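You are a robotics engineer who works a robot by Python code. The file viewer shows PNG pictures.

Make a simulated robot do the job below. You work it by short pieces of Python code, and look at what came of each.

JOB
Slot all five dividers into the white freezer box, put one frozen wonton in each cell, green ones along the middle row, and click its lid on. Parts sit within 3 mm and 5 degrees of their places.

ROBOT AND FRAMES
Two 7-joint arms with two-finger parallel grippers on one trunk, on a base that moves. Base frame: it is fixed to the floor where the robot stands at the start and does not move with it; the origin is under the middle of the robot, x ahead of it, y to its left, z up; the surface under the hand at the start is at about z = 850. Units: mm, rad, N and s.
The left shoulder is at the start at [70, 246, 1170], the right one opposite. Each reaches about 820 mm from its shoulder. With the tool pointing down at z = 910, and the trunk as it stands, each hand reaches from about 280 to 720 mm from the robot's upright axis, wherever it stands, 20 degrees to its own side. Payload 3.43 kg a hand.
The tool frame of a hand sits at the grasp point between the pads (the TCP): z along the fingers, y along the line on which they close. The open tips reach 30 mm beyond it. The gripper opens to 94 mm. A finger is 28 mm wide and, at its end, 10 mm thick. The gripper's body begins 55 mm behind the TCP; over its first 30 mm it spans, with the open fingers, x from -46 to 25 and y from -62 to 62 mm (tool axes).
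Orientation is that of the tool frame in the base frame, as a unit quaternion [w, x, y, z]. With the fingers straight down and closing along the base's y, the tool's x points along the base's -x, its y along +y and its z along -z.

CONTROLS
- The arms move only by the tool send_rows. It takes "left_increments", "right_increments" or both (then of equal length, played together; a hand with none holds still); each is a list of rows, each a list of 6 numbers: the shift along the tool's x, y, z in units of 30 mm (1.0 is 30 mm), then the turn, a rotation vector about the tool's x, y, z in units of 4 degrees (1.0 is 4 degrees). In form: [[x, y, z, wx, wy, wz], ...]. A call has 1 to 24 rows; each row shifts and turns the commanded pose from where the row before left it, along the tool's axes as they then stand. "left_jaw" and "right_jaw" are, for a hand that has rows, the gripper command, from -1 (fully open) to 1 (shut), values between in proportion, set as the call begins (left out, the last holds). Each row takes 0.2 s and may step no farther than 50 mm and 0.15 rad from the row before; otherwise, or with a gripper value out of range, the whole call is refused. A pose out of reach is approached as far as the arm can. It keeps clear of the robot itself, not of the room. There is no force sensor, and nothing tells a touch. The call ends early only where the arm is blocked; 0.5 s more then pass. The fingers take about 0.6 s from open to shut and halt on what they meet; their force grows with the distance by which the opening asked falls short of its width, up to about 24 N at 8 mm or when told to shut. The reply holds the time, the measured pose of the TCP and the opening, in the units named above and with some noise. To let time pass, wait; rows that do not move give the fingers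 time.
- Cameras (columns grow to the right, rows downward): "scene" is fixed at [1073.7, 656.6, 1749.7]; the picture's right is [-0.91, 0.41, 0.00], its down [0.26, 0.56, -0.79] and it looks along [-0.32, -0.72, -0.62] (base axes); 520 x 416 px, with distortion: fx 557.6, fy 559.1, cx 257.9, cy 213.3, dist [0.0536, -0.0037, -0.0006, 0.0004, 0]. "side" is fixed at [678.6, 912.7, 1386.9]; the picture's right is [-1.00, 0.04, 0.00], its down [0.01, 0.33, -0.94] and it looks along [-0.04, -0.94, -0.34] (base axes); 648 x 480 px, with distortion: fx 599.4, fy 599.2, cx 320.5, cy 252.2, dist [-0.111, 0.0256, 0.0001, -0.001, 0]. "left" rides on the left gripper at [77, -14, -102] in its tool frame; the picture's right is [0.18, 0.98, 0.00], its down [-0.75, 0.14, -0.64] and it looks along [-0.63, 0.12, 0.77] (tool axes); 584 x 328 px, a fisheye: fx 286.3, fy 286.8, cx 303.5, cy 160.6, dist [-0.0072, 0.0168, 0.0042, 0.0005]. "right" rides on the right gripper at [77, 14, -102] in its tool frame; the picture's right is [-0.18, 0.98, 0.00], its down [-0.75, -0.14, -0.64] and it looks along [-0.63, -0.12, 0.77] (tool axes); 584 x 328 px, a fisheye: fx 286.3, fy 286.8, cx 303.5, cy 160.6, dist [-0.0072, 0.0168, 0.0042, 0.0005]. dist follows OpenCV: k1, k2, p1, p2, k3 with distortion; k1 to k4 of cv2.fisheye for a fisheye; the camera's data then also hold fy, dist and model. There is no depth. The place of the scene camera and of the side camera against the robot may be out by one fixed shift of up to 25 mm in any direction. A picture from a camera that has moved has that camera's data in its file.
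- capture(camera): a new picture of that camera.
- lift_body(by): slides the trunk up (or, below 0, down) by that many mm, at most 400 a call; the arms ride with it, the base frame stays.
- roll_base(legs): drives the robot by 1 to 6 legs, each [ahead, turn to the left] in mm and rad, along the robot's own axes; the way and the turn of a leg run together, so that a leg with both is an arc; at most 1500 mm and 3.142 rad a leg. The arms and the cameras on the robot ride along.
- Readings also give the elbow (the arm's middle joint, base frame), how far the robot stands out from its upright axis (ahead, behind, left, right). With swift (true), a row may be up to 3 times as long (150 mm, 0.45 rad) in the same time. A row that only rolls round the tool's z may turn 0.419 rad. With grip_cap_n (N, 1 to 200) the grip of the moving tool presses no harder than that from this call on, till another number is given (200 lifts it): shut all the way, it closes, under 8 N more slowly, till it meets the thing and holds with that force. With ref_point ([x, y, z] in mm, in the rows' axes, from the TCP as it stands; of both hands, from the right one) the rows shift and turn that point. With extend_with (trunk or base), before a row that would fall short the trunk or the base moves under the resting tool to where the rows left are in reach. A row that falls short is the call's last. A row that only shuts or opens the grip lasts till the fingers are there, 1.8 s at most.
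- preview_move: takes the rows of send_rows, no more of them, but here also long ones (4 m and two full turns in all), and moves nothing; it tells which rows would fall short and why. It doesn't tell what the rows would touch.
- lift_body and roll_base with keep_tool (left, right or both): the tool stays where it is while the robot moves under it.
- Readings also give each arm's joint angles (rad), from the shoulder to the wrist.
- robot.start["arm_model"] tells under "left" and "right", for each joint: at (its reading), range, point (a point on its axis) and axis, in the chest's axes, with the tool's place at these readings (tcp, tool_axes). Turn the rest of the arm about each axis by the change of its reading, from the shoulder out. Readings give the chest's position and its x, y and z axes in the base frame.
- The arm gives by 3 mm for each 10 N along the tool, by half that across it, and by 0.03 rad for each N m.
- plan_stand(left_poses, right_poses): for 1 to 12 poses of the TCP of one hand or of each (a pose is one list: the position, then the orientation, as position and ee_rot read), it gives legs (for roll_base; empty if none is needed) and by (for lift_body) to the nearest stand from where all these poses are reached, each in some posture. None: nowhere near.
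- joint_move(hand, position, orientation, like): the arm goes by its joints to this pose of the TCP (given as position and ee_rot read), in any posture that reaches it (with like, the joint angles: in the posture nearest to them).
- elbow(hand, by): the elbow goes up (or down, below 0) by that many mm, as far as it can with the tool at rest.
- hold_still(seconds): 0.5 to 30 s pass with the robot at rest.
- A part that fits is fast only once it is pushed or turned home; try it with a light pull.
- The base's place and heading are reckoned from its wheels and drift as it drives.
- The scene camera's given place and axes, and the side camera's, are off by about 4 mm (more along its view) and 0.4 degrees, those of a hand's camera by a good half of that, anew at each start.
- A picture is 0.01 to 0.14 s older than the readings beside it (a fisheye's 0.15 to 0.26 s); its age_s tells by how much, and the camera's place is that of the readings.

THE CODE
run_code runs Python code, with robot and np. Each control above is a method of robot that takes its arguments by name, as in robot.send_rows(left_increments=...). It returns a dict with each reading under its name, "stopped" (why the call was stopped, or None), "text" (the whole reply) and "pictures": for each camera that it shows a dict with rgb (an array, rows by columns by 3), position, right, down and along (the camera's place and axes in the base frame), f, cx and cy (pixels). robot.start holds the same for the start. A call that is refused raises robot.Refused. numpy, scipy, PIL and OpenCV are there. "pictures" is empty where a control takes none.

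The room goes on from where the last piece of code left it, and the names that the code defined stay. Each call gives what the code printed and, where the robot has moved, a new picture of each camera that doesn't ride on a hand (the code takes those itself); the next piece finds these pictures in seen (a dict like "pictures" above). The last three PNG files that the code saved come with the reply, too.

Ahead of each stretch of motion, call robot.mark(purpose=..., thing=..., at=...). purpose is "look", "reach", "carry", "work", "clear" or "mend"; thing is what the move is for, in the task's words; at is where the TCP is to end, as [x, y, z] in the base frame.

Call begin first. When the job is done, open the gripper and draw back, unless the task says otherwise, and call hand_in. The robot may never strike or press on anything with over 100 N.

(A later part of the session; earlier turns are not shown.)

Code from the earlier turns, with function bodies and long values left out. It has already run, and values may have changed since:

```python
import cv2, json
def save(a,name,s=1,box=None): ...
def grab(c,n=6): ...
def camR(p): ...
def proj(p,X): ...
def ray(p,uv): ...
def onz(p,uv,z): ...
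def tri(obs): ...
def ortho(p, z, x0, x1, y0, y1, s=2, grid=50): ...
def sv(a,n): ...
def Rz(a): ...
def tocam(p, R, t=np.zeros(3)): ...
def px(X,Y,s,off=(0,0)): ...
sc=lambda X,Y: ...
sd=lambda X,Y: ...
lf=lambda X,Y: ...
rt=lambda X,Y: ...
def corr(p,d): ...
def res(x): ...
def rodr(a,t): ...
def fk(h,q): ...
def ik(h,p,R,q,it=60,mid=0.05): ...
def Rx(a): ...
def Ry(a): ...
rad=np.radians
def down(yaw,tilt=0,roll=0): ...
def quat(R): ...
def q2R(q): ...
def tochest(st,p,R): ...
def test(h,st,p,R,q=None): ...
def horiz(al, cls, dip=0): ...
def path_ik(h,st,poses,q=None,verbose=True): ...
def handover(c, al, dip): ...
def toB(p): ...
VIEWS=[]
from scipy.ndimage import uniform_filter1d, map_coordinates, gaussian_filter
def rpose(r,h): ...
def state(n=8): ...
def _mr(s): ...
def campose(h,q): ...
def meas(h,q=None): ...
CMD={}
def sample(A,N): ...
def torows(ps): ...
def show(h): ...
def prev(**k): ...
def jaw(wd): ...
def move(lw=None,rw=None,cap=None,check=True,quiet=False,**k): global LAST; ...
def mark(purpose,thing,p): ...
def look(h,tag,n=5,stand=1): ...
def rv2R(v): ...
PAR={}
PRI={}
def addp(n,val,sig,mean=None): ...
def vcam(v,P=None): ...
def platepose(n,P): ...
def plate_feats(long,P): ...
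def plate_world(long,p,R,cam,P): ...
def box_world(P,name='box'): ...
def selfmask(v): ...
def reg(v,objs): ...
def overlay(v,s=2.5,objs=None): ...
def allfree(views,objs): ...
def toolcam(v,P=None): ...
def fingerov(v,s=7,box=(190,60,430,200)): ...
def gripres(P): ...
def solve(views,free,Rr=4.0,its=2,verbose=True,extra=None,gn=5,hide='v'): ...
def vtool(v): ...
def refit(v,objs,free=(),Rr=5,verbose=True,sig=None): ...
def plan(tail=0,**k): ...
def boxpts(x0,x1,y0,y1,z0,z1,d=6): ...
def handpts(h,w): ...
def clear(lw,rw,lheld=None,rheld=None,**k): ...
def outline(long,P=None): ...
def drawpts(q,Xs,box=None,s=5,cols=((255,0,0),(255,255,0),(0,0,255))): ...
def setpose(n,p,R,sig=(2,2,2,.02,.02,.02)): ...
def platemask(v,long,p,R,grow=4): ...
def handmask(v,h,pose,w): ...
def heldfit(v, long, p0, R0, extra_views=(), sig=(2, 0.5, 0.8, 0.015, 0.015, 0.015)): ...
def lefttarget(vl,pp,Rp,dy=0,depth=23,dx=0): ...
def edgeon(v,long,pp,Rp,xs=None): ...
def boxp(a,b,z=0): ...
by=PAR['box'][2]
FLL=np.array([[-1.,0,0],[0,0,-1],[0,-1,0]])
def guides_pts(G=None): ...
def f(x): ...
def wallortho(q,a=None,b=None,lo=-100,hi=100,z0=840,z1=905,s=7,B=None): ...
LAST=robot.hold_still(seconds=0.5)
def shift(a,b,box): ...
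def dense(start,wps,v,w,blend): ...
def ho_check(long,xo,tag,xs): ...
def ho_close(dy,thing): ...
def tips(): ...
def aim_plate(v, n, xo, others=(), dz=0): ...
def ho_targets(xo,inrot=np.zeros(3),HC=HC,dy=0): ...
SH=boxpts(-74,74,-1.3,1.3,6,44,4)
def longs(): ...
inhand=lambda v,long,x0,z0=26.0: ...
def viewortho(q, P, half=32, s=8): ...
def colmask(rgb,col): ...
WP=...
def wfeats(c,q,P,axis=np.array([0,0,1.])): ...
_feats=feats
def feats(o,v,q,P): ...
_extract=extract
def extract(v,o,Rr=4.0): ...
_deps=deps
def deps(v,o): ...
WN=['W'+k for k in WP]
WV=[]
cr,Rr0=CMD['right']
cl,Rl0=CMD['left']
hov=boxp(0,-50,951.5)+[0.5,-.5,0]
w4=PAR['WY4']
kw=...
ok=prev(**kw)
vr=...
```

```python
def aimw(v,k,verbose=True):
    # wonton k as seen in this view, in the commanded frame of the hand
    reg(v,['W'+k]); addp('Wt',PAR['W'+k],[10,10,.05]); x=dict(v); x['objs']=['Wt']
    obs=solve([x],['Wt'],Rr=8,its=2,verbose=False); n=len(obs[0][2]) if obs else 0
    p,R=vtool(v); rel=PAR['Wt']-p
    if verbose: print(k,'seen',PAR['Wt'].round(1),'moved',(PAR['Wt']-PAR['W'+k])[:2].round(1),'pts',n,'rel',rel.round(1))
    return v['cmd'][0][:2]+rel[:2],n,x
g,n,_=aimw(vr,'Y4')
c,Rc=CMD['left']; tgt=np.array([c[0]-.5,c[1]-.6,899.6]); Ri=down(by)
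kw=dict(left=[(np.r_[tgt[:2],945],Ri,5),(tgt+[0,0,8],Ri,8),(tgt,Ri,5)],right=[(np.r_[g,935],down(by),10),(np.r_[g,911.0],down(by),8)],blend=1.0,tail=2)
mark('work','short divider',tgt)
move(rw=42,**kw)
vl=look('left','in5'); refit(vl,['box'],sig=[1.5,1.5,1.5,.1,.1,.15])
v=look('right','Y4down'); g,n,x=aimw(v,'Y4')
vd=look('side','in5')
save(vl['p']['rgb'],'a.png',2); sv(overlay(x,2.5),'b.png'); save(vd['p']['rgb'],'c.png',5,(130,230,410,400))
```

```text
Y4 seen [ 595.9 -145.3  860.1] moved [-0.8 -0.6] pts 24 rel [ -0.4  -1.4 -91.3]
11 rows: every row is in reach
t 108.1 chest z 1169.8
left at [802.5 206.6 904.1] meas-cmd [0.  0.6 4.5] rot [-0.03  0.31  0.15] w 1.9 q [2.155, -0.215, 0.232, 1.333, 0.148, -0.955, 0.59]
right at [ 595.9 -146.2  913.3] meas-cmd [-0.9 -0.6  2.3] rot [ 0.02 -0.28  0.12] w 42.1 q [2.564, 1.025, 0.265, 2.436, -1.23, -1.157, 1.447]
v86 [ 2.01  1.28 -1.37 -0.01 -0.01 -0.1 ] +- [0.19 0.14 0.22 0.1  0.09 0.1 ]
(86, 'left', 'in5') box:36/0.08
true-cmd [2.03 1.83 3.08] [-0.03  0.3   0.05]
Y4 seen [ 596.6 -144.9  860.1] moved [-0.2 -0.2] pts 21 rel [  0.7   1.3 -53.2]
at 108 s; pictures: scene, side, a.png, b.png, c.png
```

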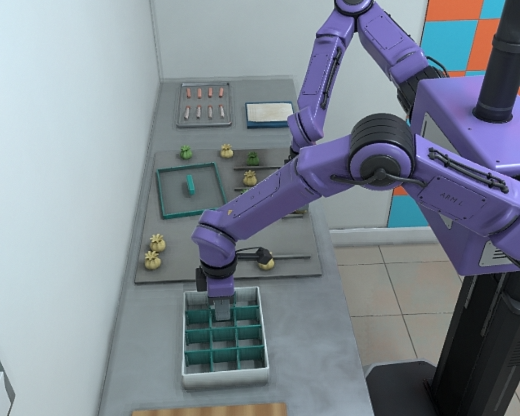

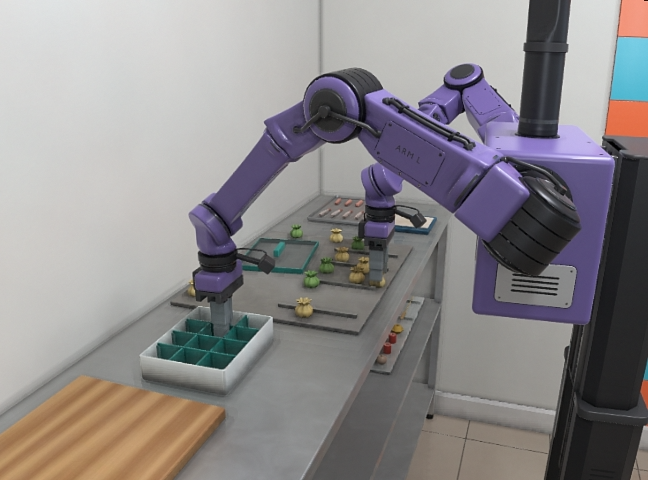

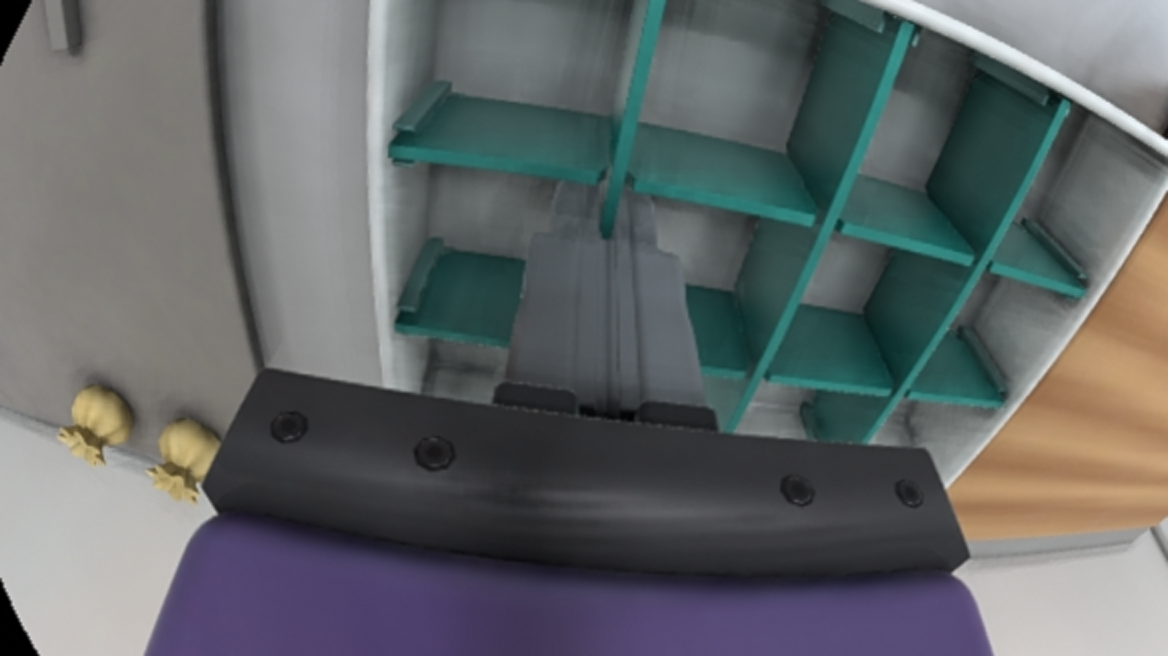

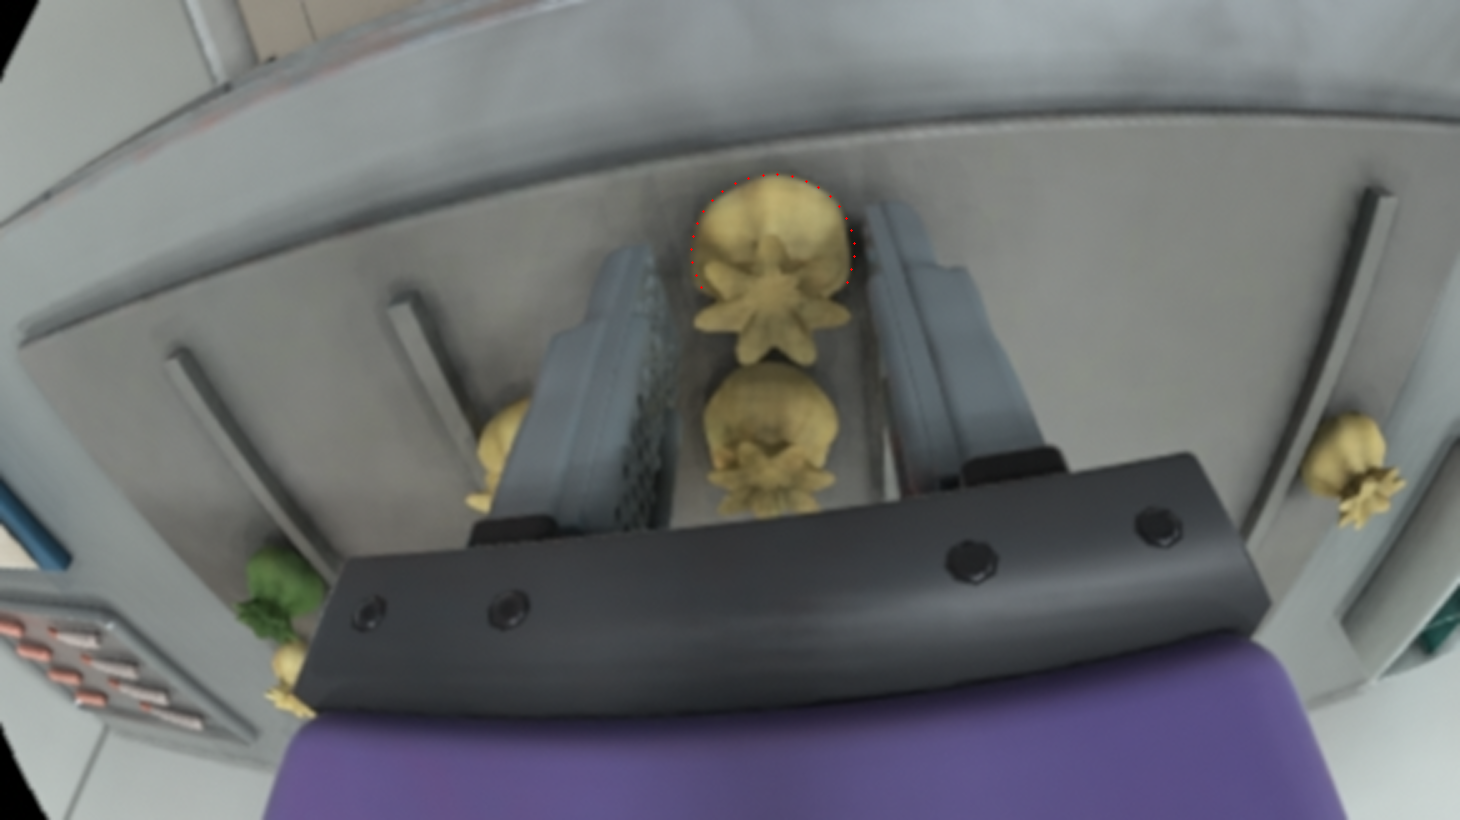

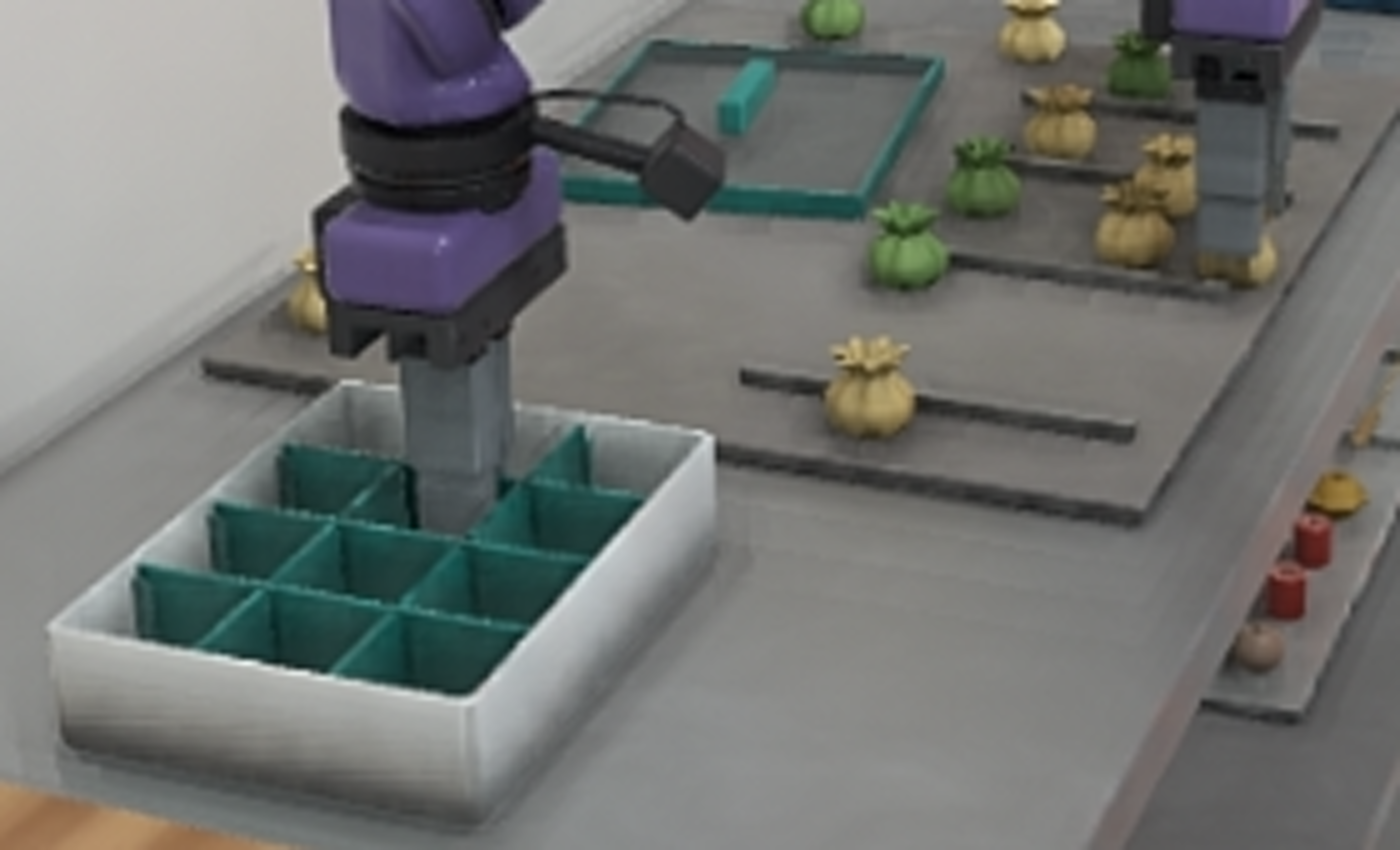

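```python
c,Rc=CMD['left']; cr,Rr0=CMD['right']
mark('reach','wonton',cr)
move(left=[(np.r_[c[:2],901.5],Rc,2)],right=[(cr+[.5,1.0,-.5],Rr0)],lw=16,rw=0,cap=8,blend=.3,nmin=1,tail=3)
v=look('right','Y4grip'); g,n,x=aimw(v,'Y4'); sv(overlay(x,5)[200:1000,1100:2000],'a.png'); vd=look('side','Y4grip'); save(vd['p']['rgb'],'b.png',10,(340,240,410,300))
```

```text
5 rows: every row is in reach
t 109.7 chest z 1170.1
left at [803.  205.9 901.4] meas-cmd [ 0.5 -0.1 -0.1] rot [-0.   -0.24  0.1 ] w 15.9 q [2.161, -0.216, 0.232, 1.347, 0.141, -0.932, 0.585]
right at [ 598.4 -144.5  913.2] meas-cmd [1.1 0.2 2.7] rot [-0.04 -0.27  0.17] w 24.7 q [2.557, 1.018, 0.274, 2.431, -1.227, -1.154, 1.447]
Y4 seen [ 596.8 -144.1  860.1] moved [0.  0.6] pts 12 rel [ -1.6   0.4 -53.1]
at 110 s; pictures: scene, side, a.png, b.png
```

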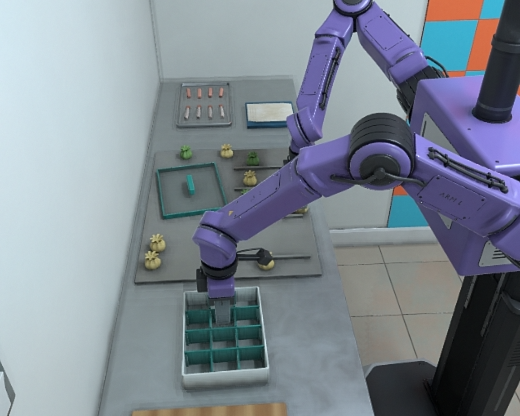

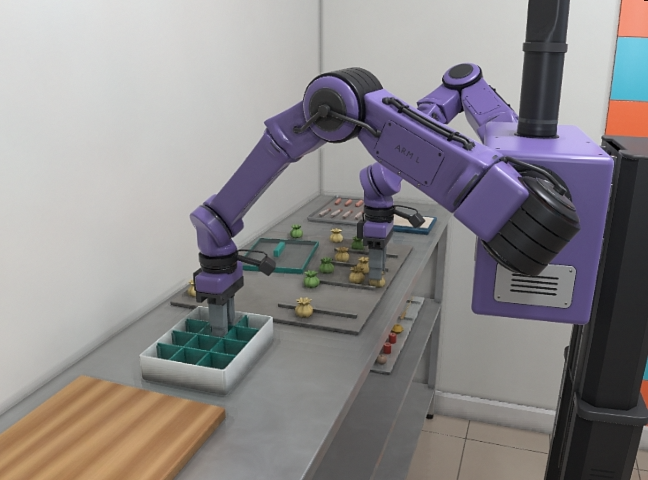

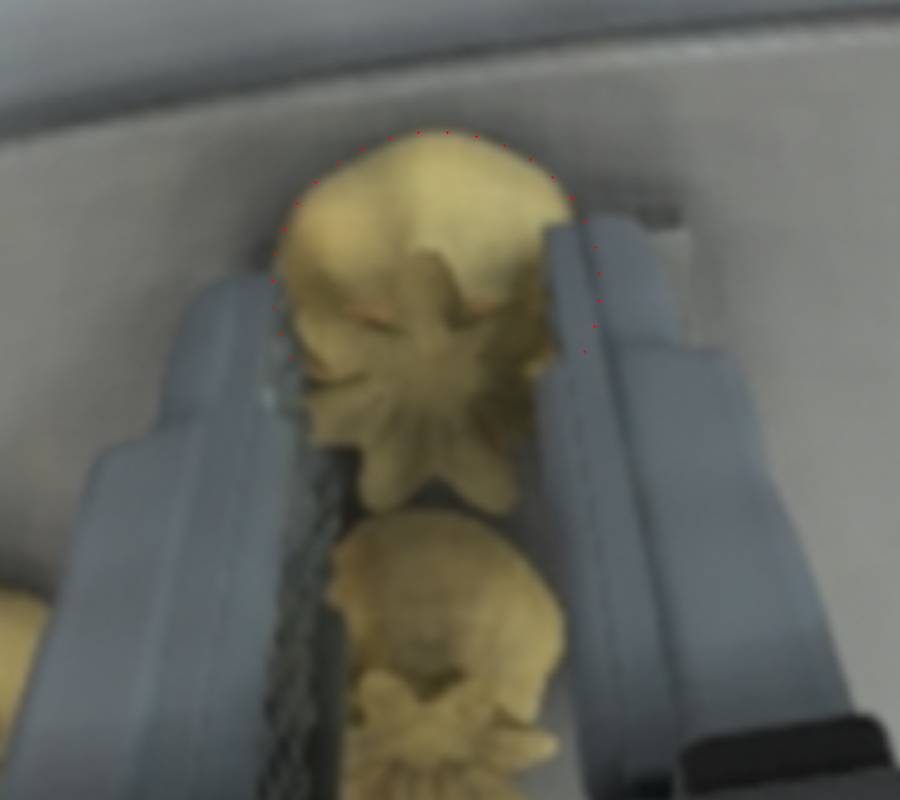

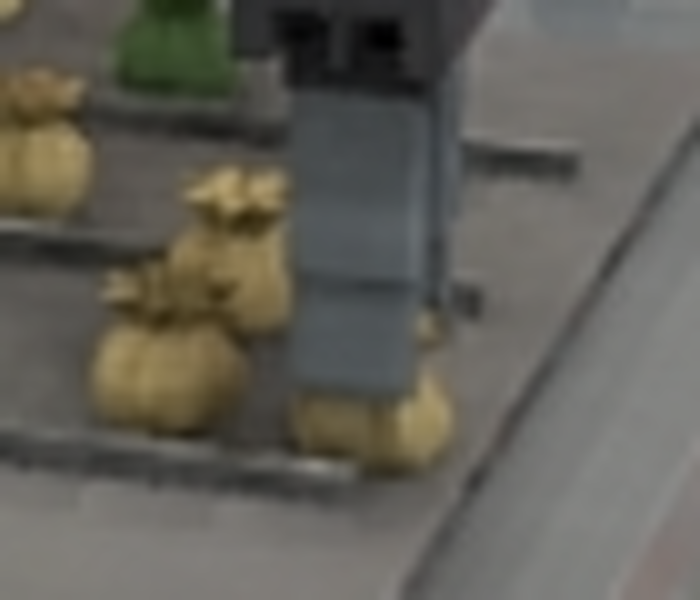

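```python
c,Rc=CMD['left']; cr,Rr0=CMD['right']
mark('carry','wonton',boxp(-50,-75,912))
kw=dict(left=[(c+[0,0,45],Rc,25),([740,300,1010],down(0)),([580,450,1050],down(10))],right=[(cr+[0,0,12],Rr0,10),(cr+[0,0,48],Rr0,25),([650,-50,965],Rr0)],blend=1.5,tail=1)
clear(16,25,**kw); move(**kw)
v=look('right','Y4lift'); reg(v,[]); vd=look('side','Y4lift'); reg(vd,[])
save(v['p']['rgb'],'a.png',2.5); save(vd['p']['rgb'],'b.png',10,(300,230,400,310))
def toolortho(v,x=13.5,s=12):
    q=toolcam(v); ys=np.arange(-40,40,1/s); zs=np.arange(-10,40,1/s); Y,Z=np.meshgrid(ys,zs); uv=proj(q,np.c_[np.full(Y.size,x),Y.ravel(),Z.ravel()]).astype(np.float32)
    im=cv2.remap(q['rgb'],uv[:,0].reshape(Y.shape),uv[:,1].reshape(Y.shape),cv2.INTER_CUBIC)
    for y in range(-35,40,5):
        cv2.putText(im,str(y),(int((y+40)*s)-10,12),0,.4,(255,0,0),1)
        for z in range(-5,40,5): cv2.circle(im,(int((y+40)*s),int((z+10)*s)),1,(255,0,0),-1)
    for z in range(-5,40,5): cv2.putText(im,str(z),(2,int((z+10)*s)+4),0,.4,(255,0,0),1)
    return im
sv(np.vstack([toolortho(VIEWS[12]),toolortho(v)]),'c.png')
```

```text
gap [255, 255, 256, 269, 288, 310, 326, 335, 341, 349, 358, 375, 381, 381]
Lz [871, 879, 901, 924, 944, 964, 980, 989, 996, 1004, 1011, 1018, 1020, 1020]
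Rz [881, 882, 885, 891, 901, 914, 924, 930, 931, 933, 934, 935, 935, 935]
umax [851, 851, 851, 843, 824, 804, 781, 754, 726, 698, 690, 697, 699, 699]
13 rows: every row is in reach
t 113.7 chest z 1169.8
left at [ 580.5  451.2 1050.2] meas-cmd [0.5 1.2 0.2] rot [ 0.12  0.1  -0.03] w 15.9 q [2.962, -0.3, -0.436, 2.306, 0.73, -0.995, -0.344]
right at [650.2 -51.1 967. ] meas-cmd [ 0.2 -1.1  2. ] rot [-0.06 -0.29  0.15] w 24.5 q [2.421, 0.648, 0.642, 2.211, -0.859, -1.138, 1.475]
at 114 s; pictures: scene, side, a.png, b.png, c.png
```

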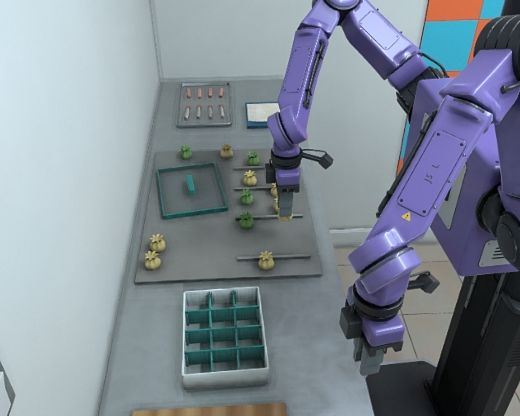

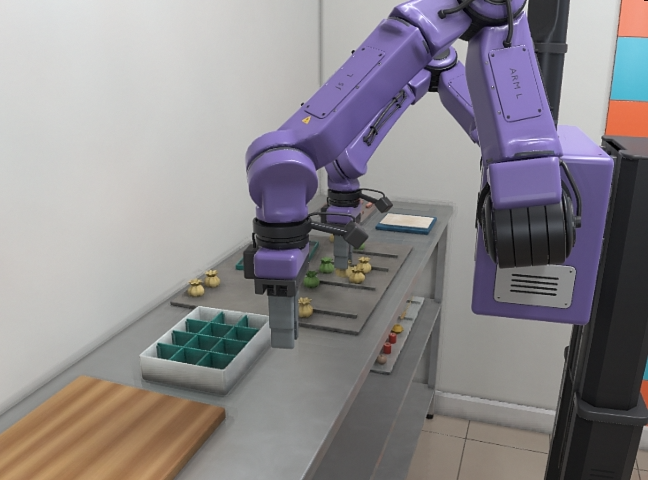

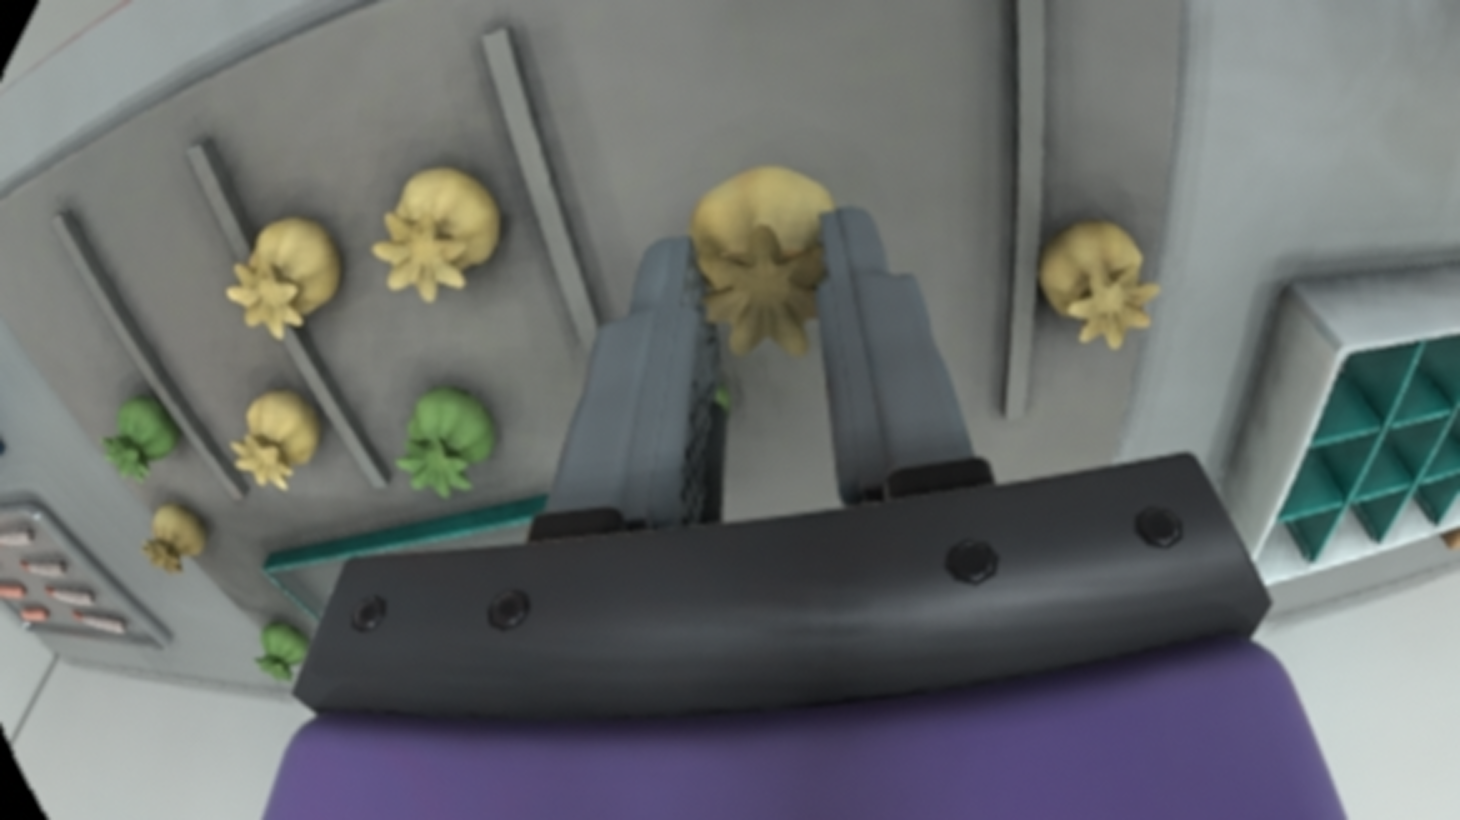

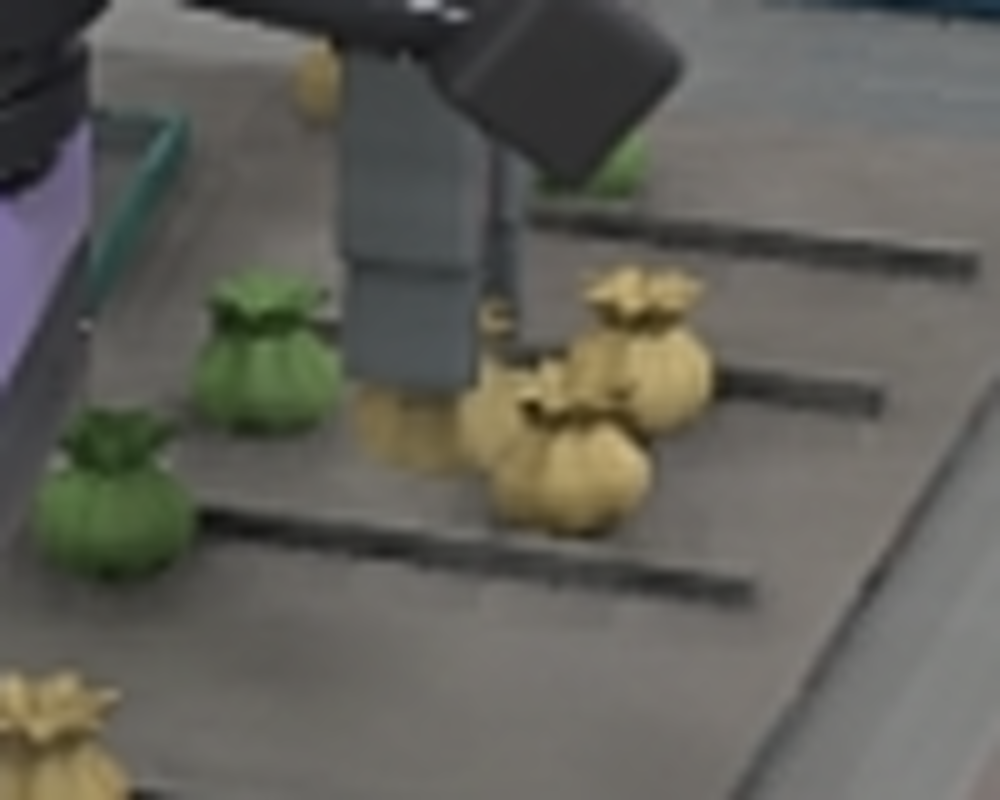

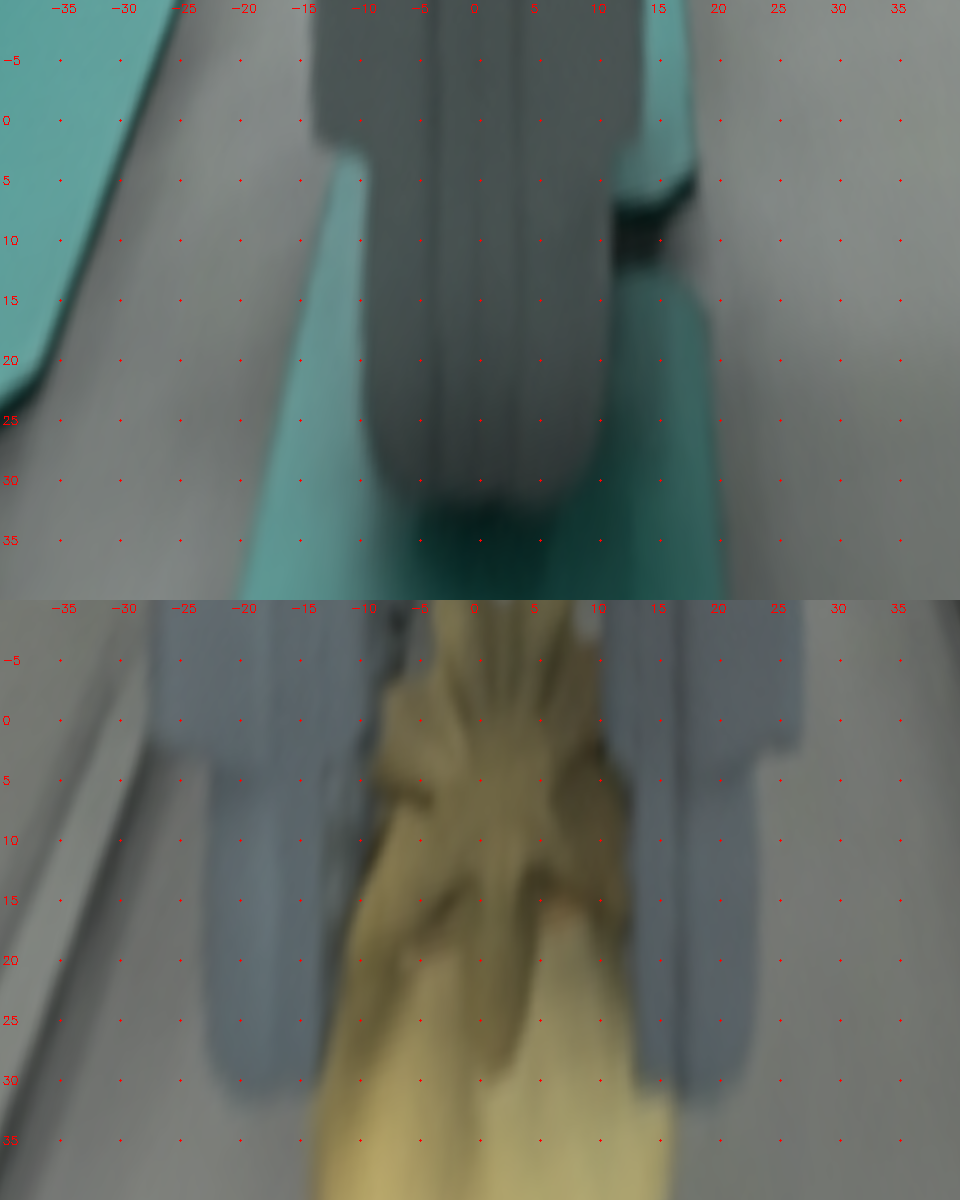

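```python
def gridpts():
    X=[boxp(a+d,b,895.1) for a in (-25,25) for d in (-1.2,1.2) for b in np.arange(-98,99,4)]+[boxp(a,b+d,895.1) for b in (-50,0,50) for d in (-1.2,1.2) for a in np.arange(-72,73,4)]
    return np.array(X)
cell=boxp(-50,-75,0); t=np.r_[cell[:2]+[0.6+1.0,0.8],924.3]; Rc=down(by)
mark('carry','wonton',t)
move(right=[(t+[-8,-22,42],Rc),(t+[0,0,30],Rc),(t,Rc,9)],blend=1.2,tail=2)
v=look('right','Y4in'); reg(v,['box']); vd=look('side','Y4in'); reg(vd,[])
sv(drawpts(vcam(v),[gridpts(),box_world(PAR)[0]],(200,0,560,210),4),'a.png'); save(vd['p']['rgb'],'b.png',9,(170,270,290,370))
```

```text
13 rows: every row is in reach
t 116.3 chest z 1170.4
right at [753.7 181.3 926.1] meas-cmd [-0.9 -0.8  1.8] rot [ 0.   -0.22  0.13] w 24.5 q [1.946, -0.112, 0.894, 1.248, -0.562, -1.276, 1.454]
at 116 s; pictures: scene, side, a.png, b.png
```

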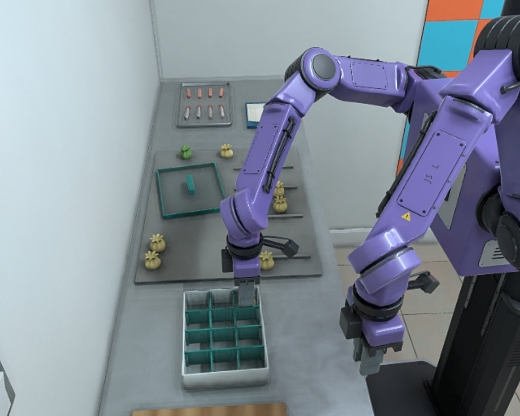

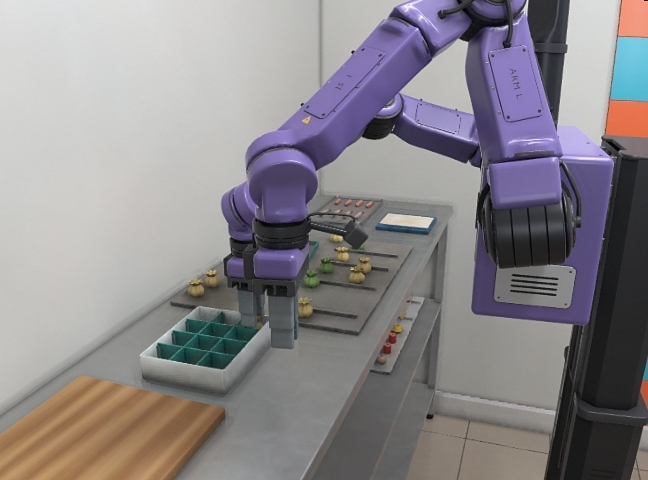

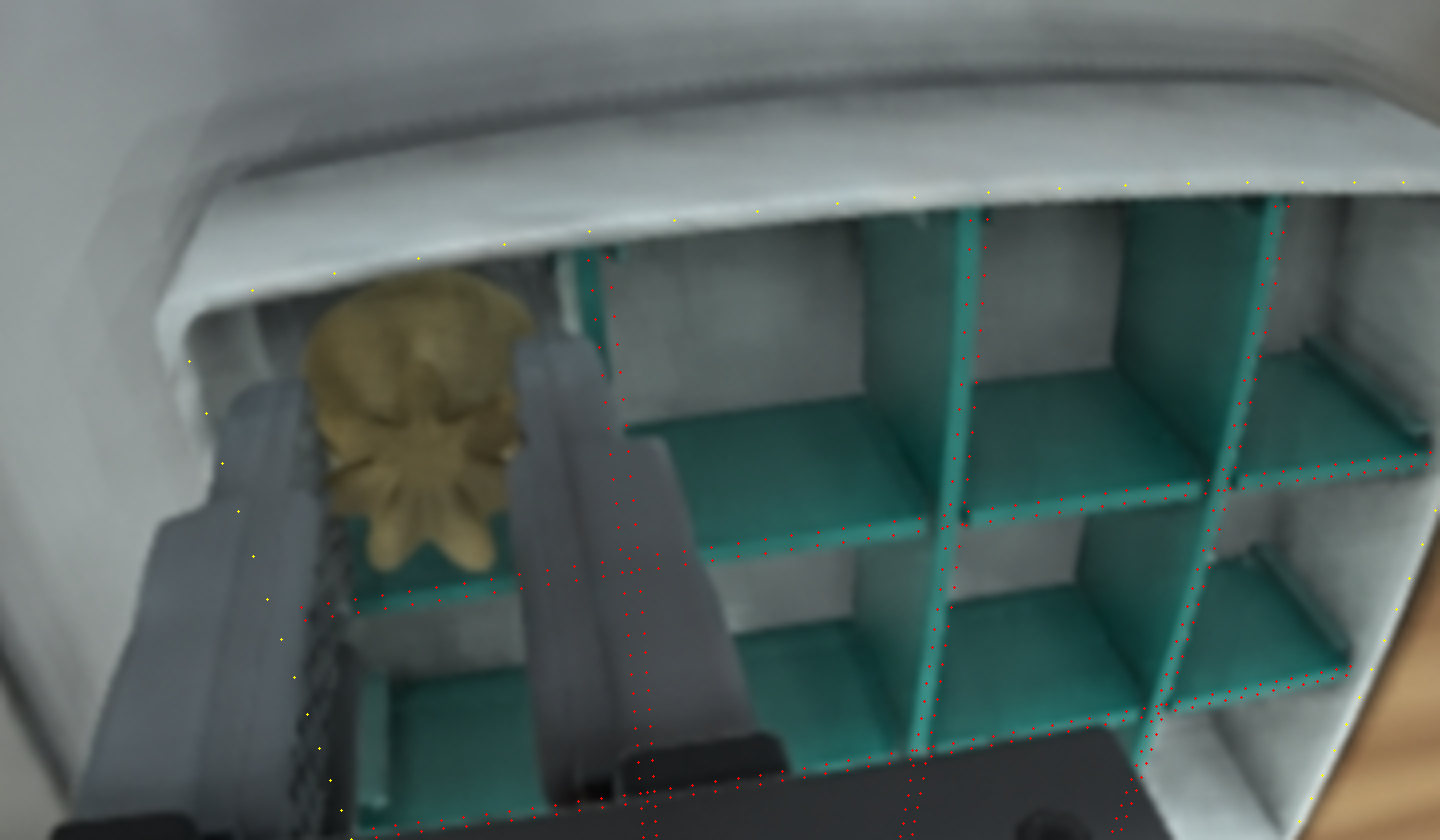

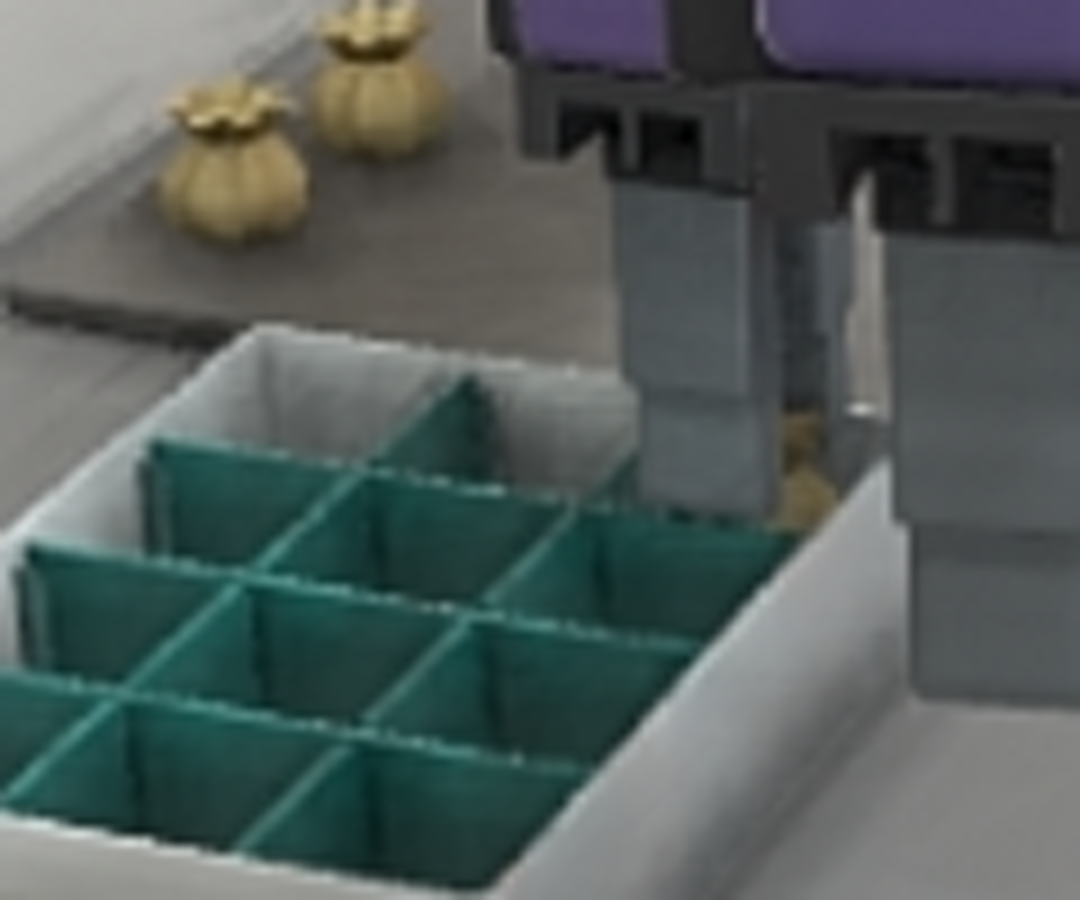

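```python
addp('Grid',[801.6,257.1,1.02,895.1],[6,6,1,1.0])
def gfeats(G,q):
    X=[];N=[]
    for a in (-25,25):
        for b in (-85,-75,-65,-35,-25,-15,15,25,35,65,75,85): X.append([a,b,0]); N.append([1,0,0])
    for b in (-50,0,50):
        for a in (-62,-50,-38,-12,0,12,38,50,62): X.append([a,b,0]); N.append([0,1,0])
    R=Rz(rad(G[2])); X=np.array(X,float)@R.T+[G[0],G[1],G[3]]; N=np.array(N,float)@R.T
    N*=np.sign(((X-q['position'])*N).sum(1))[:,None]
    return X+N*1.2,np.cross([0,0,1],N),N,np.zeros(len(X),int)
_feats2=feats
def feats(o,v,q,P):
    if o=='Grid': return gfeats(P[o],q)
    return _feats2(o,v,q,P)
def wmask(v):
    m=np.zeros(v['p']['rgb'].shape[:2],np.uint8); q=toolcam(v); th=np.linspace(0,6.28,16)
    X=np.vstack([np.c_[20*np.cos(th),20*np.sin(th),np.full(16,z)] for z in (20,45,55)])
    cv2.fillConvexPoly(m,cv2.convexHull(proj(q,X).round().astype(np.int32)),1); return m
def seebox(v,held=True,verbose=True):
    # box grid as seen in this view (tool pose as read)
    reg(v,['Grid']); x=dict(v)
    if held: x['mask']=wmask(v)
    PRI['Grid']=(PAR['Grid'].copy(),np.array([6,6,.5,1.0])); PRI['Grid'][0][3]=895.1
    obs=solve([x],['Grid'],Rr=6,its=2,verbose=False); G=PAR['Grid'].copy(); p,R=vtool(v)
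    loc=Rz(rad(G[2])).T@(p-[G[0],G[1],G[3]]); n=len(obs[0][2]) if obs else 0
    if verbose: print('grid',G.round(2),'pts',n,'tcp in grid',loc.round(1))
    return G,loc,n,x
G,loc,n,x=seebox(v); sv(overlay(x),'a.png')
```

```text
grid [802.08 256.14   1.2  895.42] pts 22 tcp in grid [-50.  -73.9  30.7]
at 116 s; pictures: a.png
```

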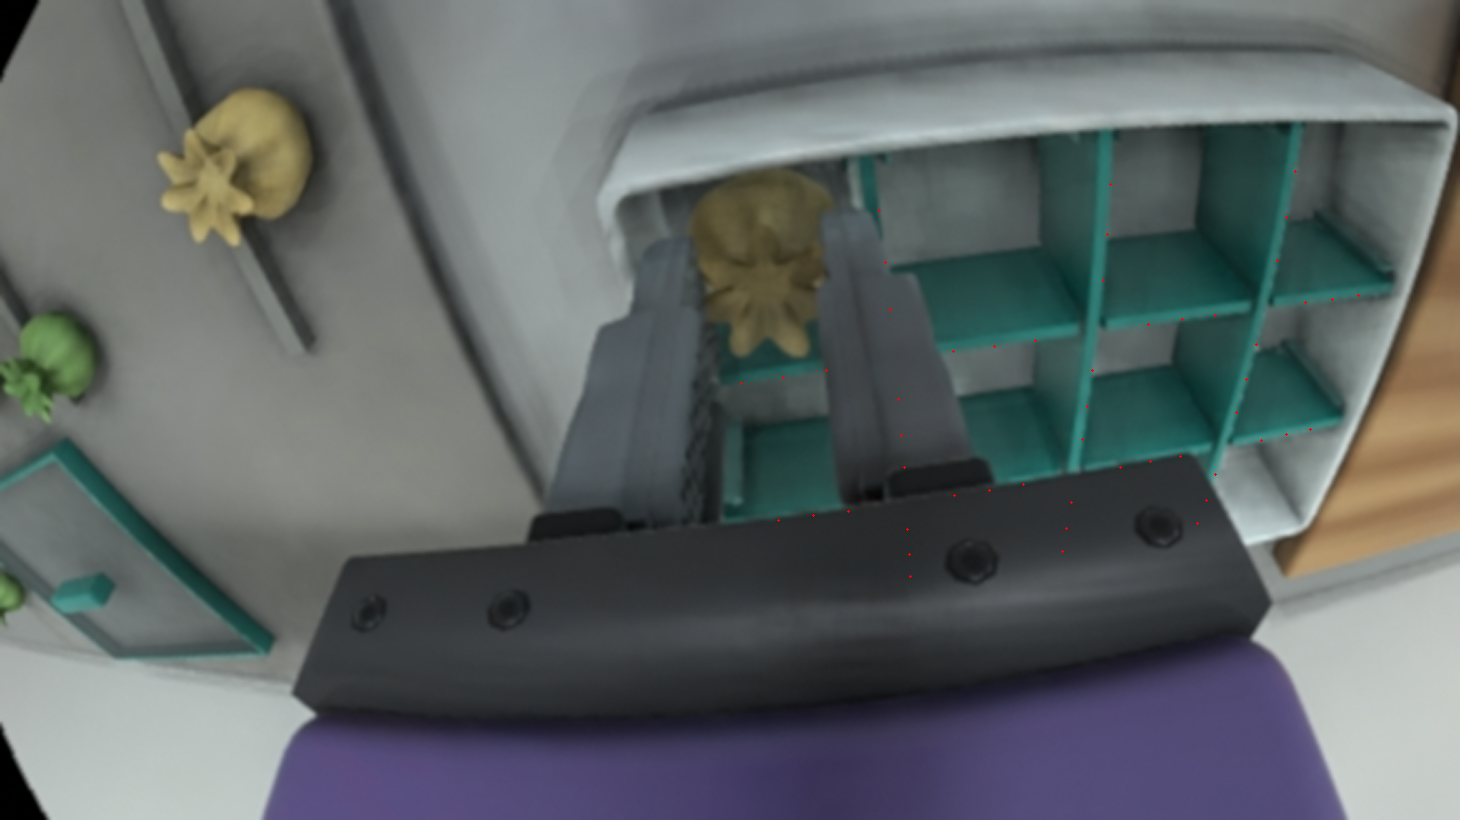

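```python
vr=look('right','Y4 in mouth again'); vs=look('scene','now'); vd=look('side','now')
save(vr['p']['rgb'],'r.png',2); save(vs['p']['rgb'],'s.png',2); save(vd['p']['rgb'],'d.png',2)
print(LAST['text'])
```

```text
t: 116.3
left_position: [700.8, 224.6, 1050.2]
left_ee_rot: [0.0, 0.088, 0.996, 0.001]
left_gripper_width: 15.9
left_joint angles: [2.962, -0.3, -0.436, 2.304, 0.73, -0.995, -0.342]
left_elbow: [450.7, 123.9, 1441.3]
right_position: [769.7, -87.2, 925.4]
right_ee_rot: [0.002, 0.163, 0.987, 0.0]
right_gripper_width: 24.5
right_joint angles: [1.946, -0.112, 0.894, 1.248, -0.562, -1.276, 1.454]
right_elbow: [532.7, -280.1, 1254.6]
right joints allow a turn about the tool's z of: [1.745, -4.887]
trunk travel left (down, up): [-750.0, 90.0]
robot x, y, heading: [261.0, 2.8, -0.287]
stands out: [568.0, 272.0, 399.0, 309.0]
chest position: [260.7, 0.2, 1170.4]
chest axes: [[0.9587, -0.2843, -0.0001], [0.2843, 0.9587, 0.0], [0.0001, 0.0, 1.0]]
at 116 s; pictures: r.png, s.png, d.png
```

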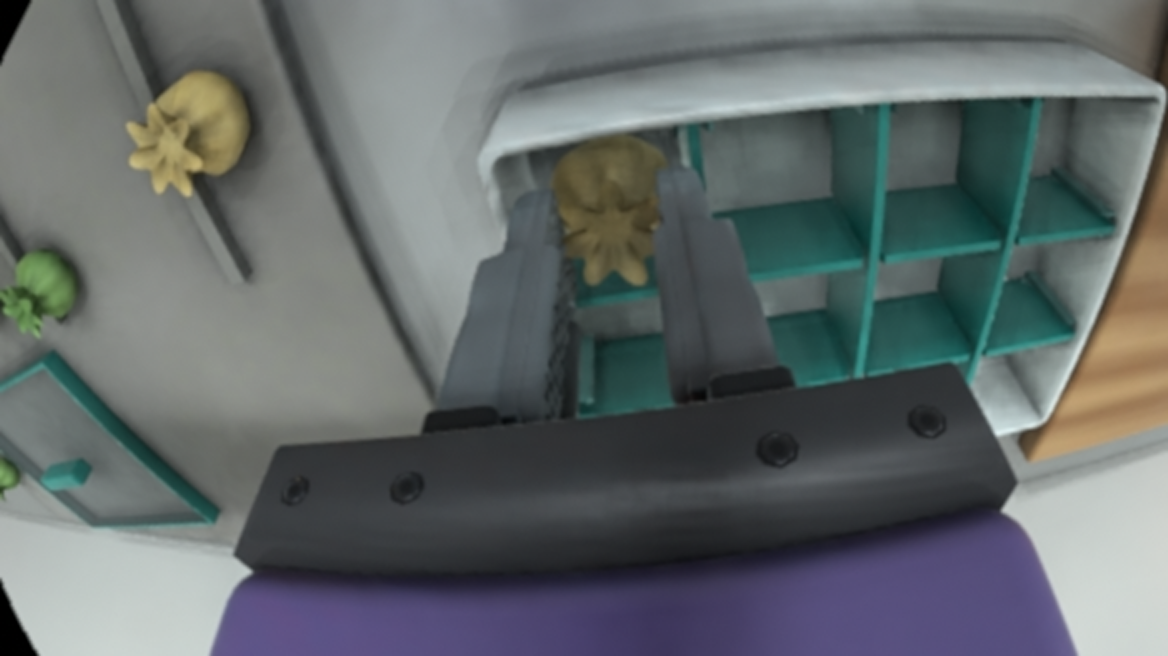

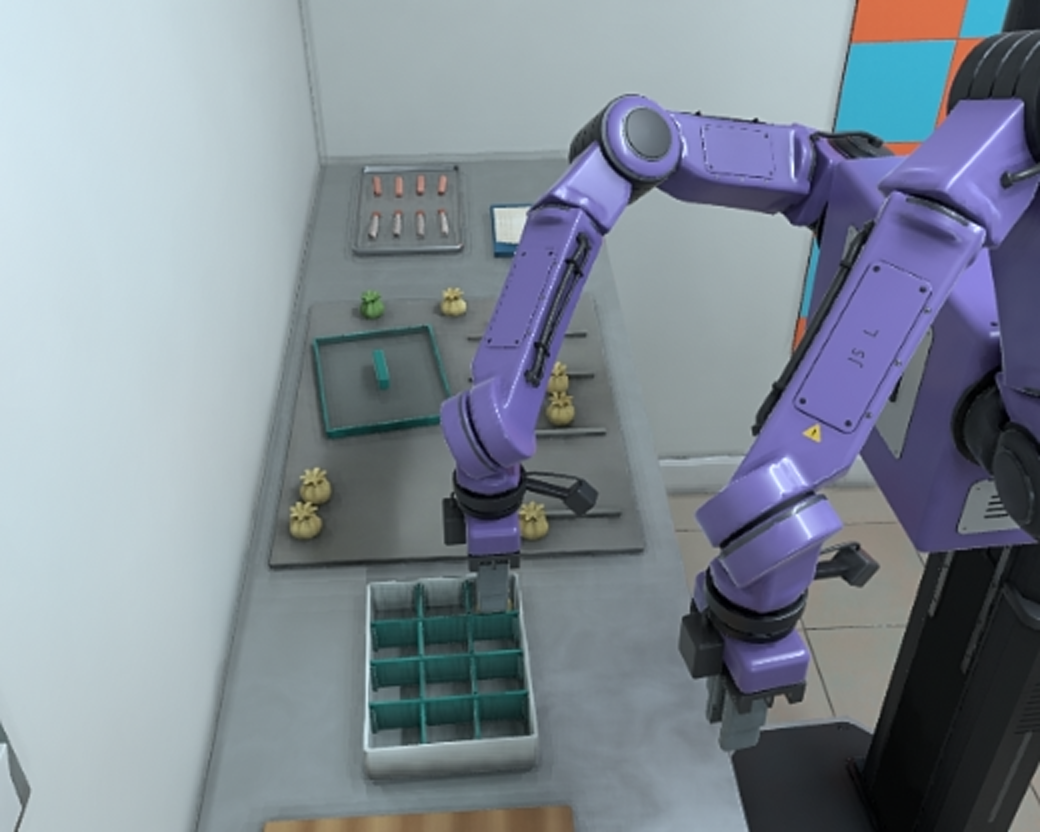

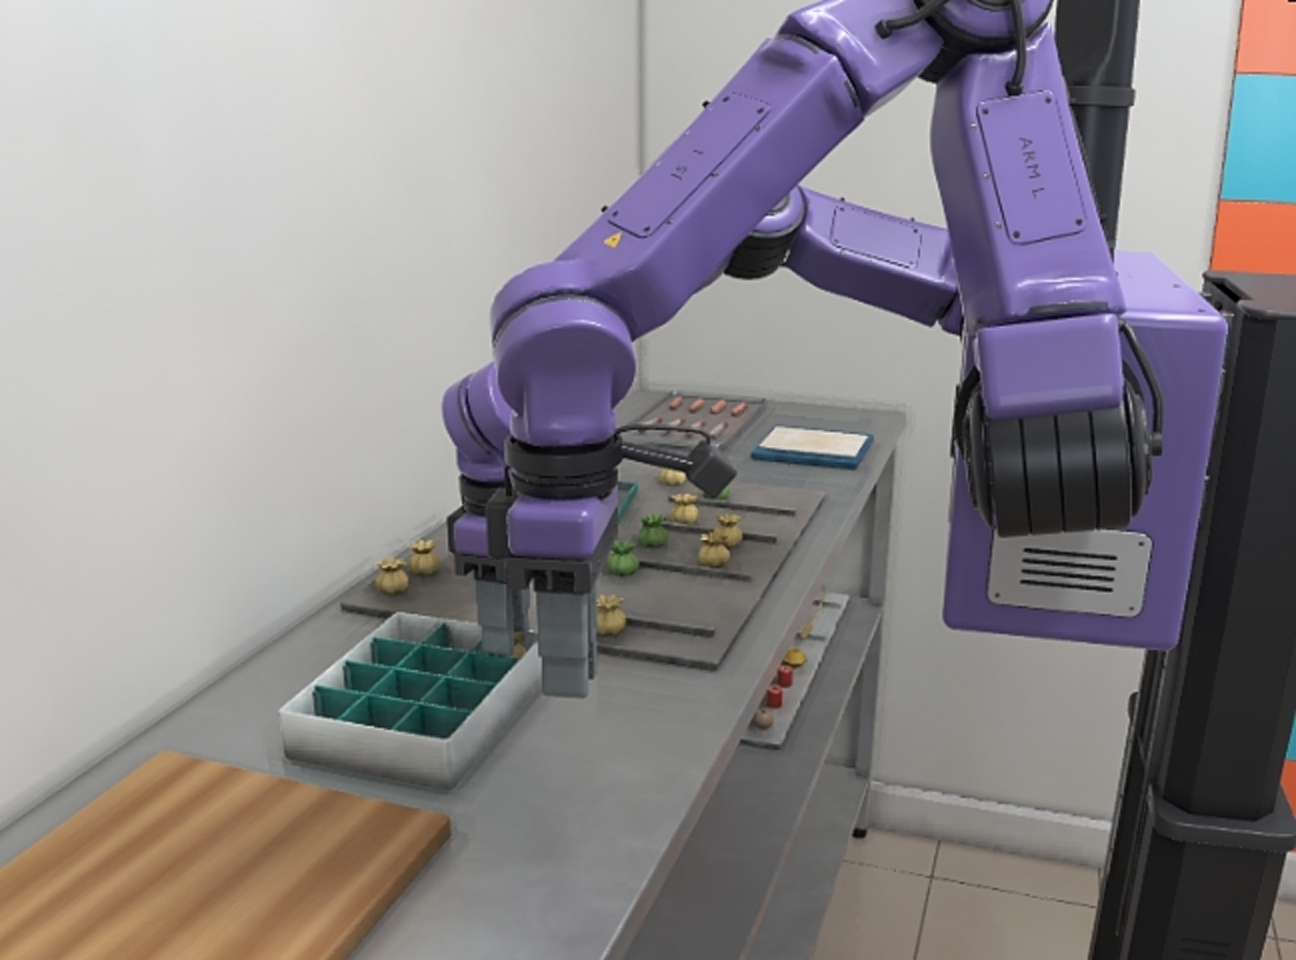

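```python
G,loc,n,x=seebox(vr)
sv(overlay(vr,2),'o.png')
sv(toolortho(vr),'t.png')
```

```text
grid [802.09 256.14   1.22 895.43] pts 22 tcp in grid [-50.  -73.8  30.7]
at 116 s; pictures: o.png, t.png
```

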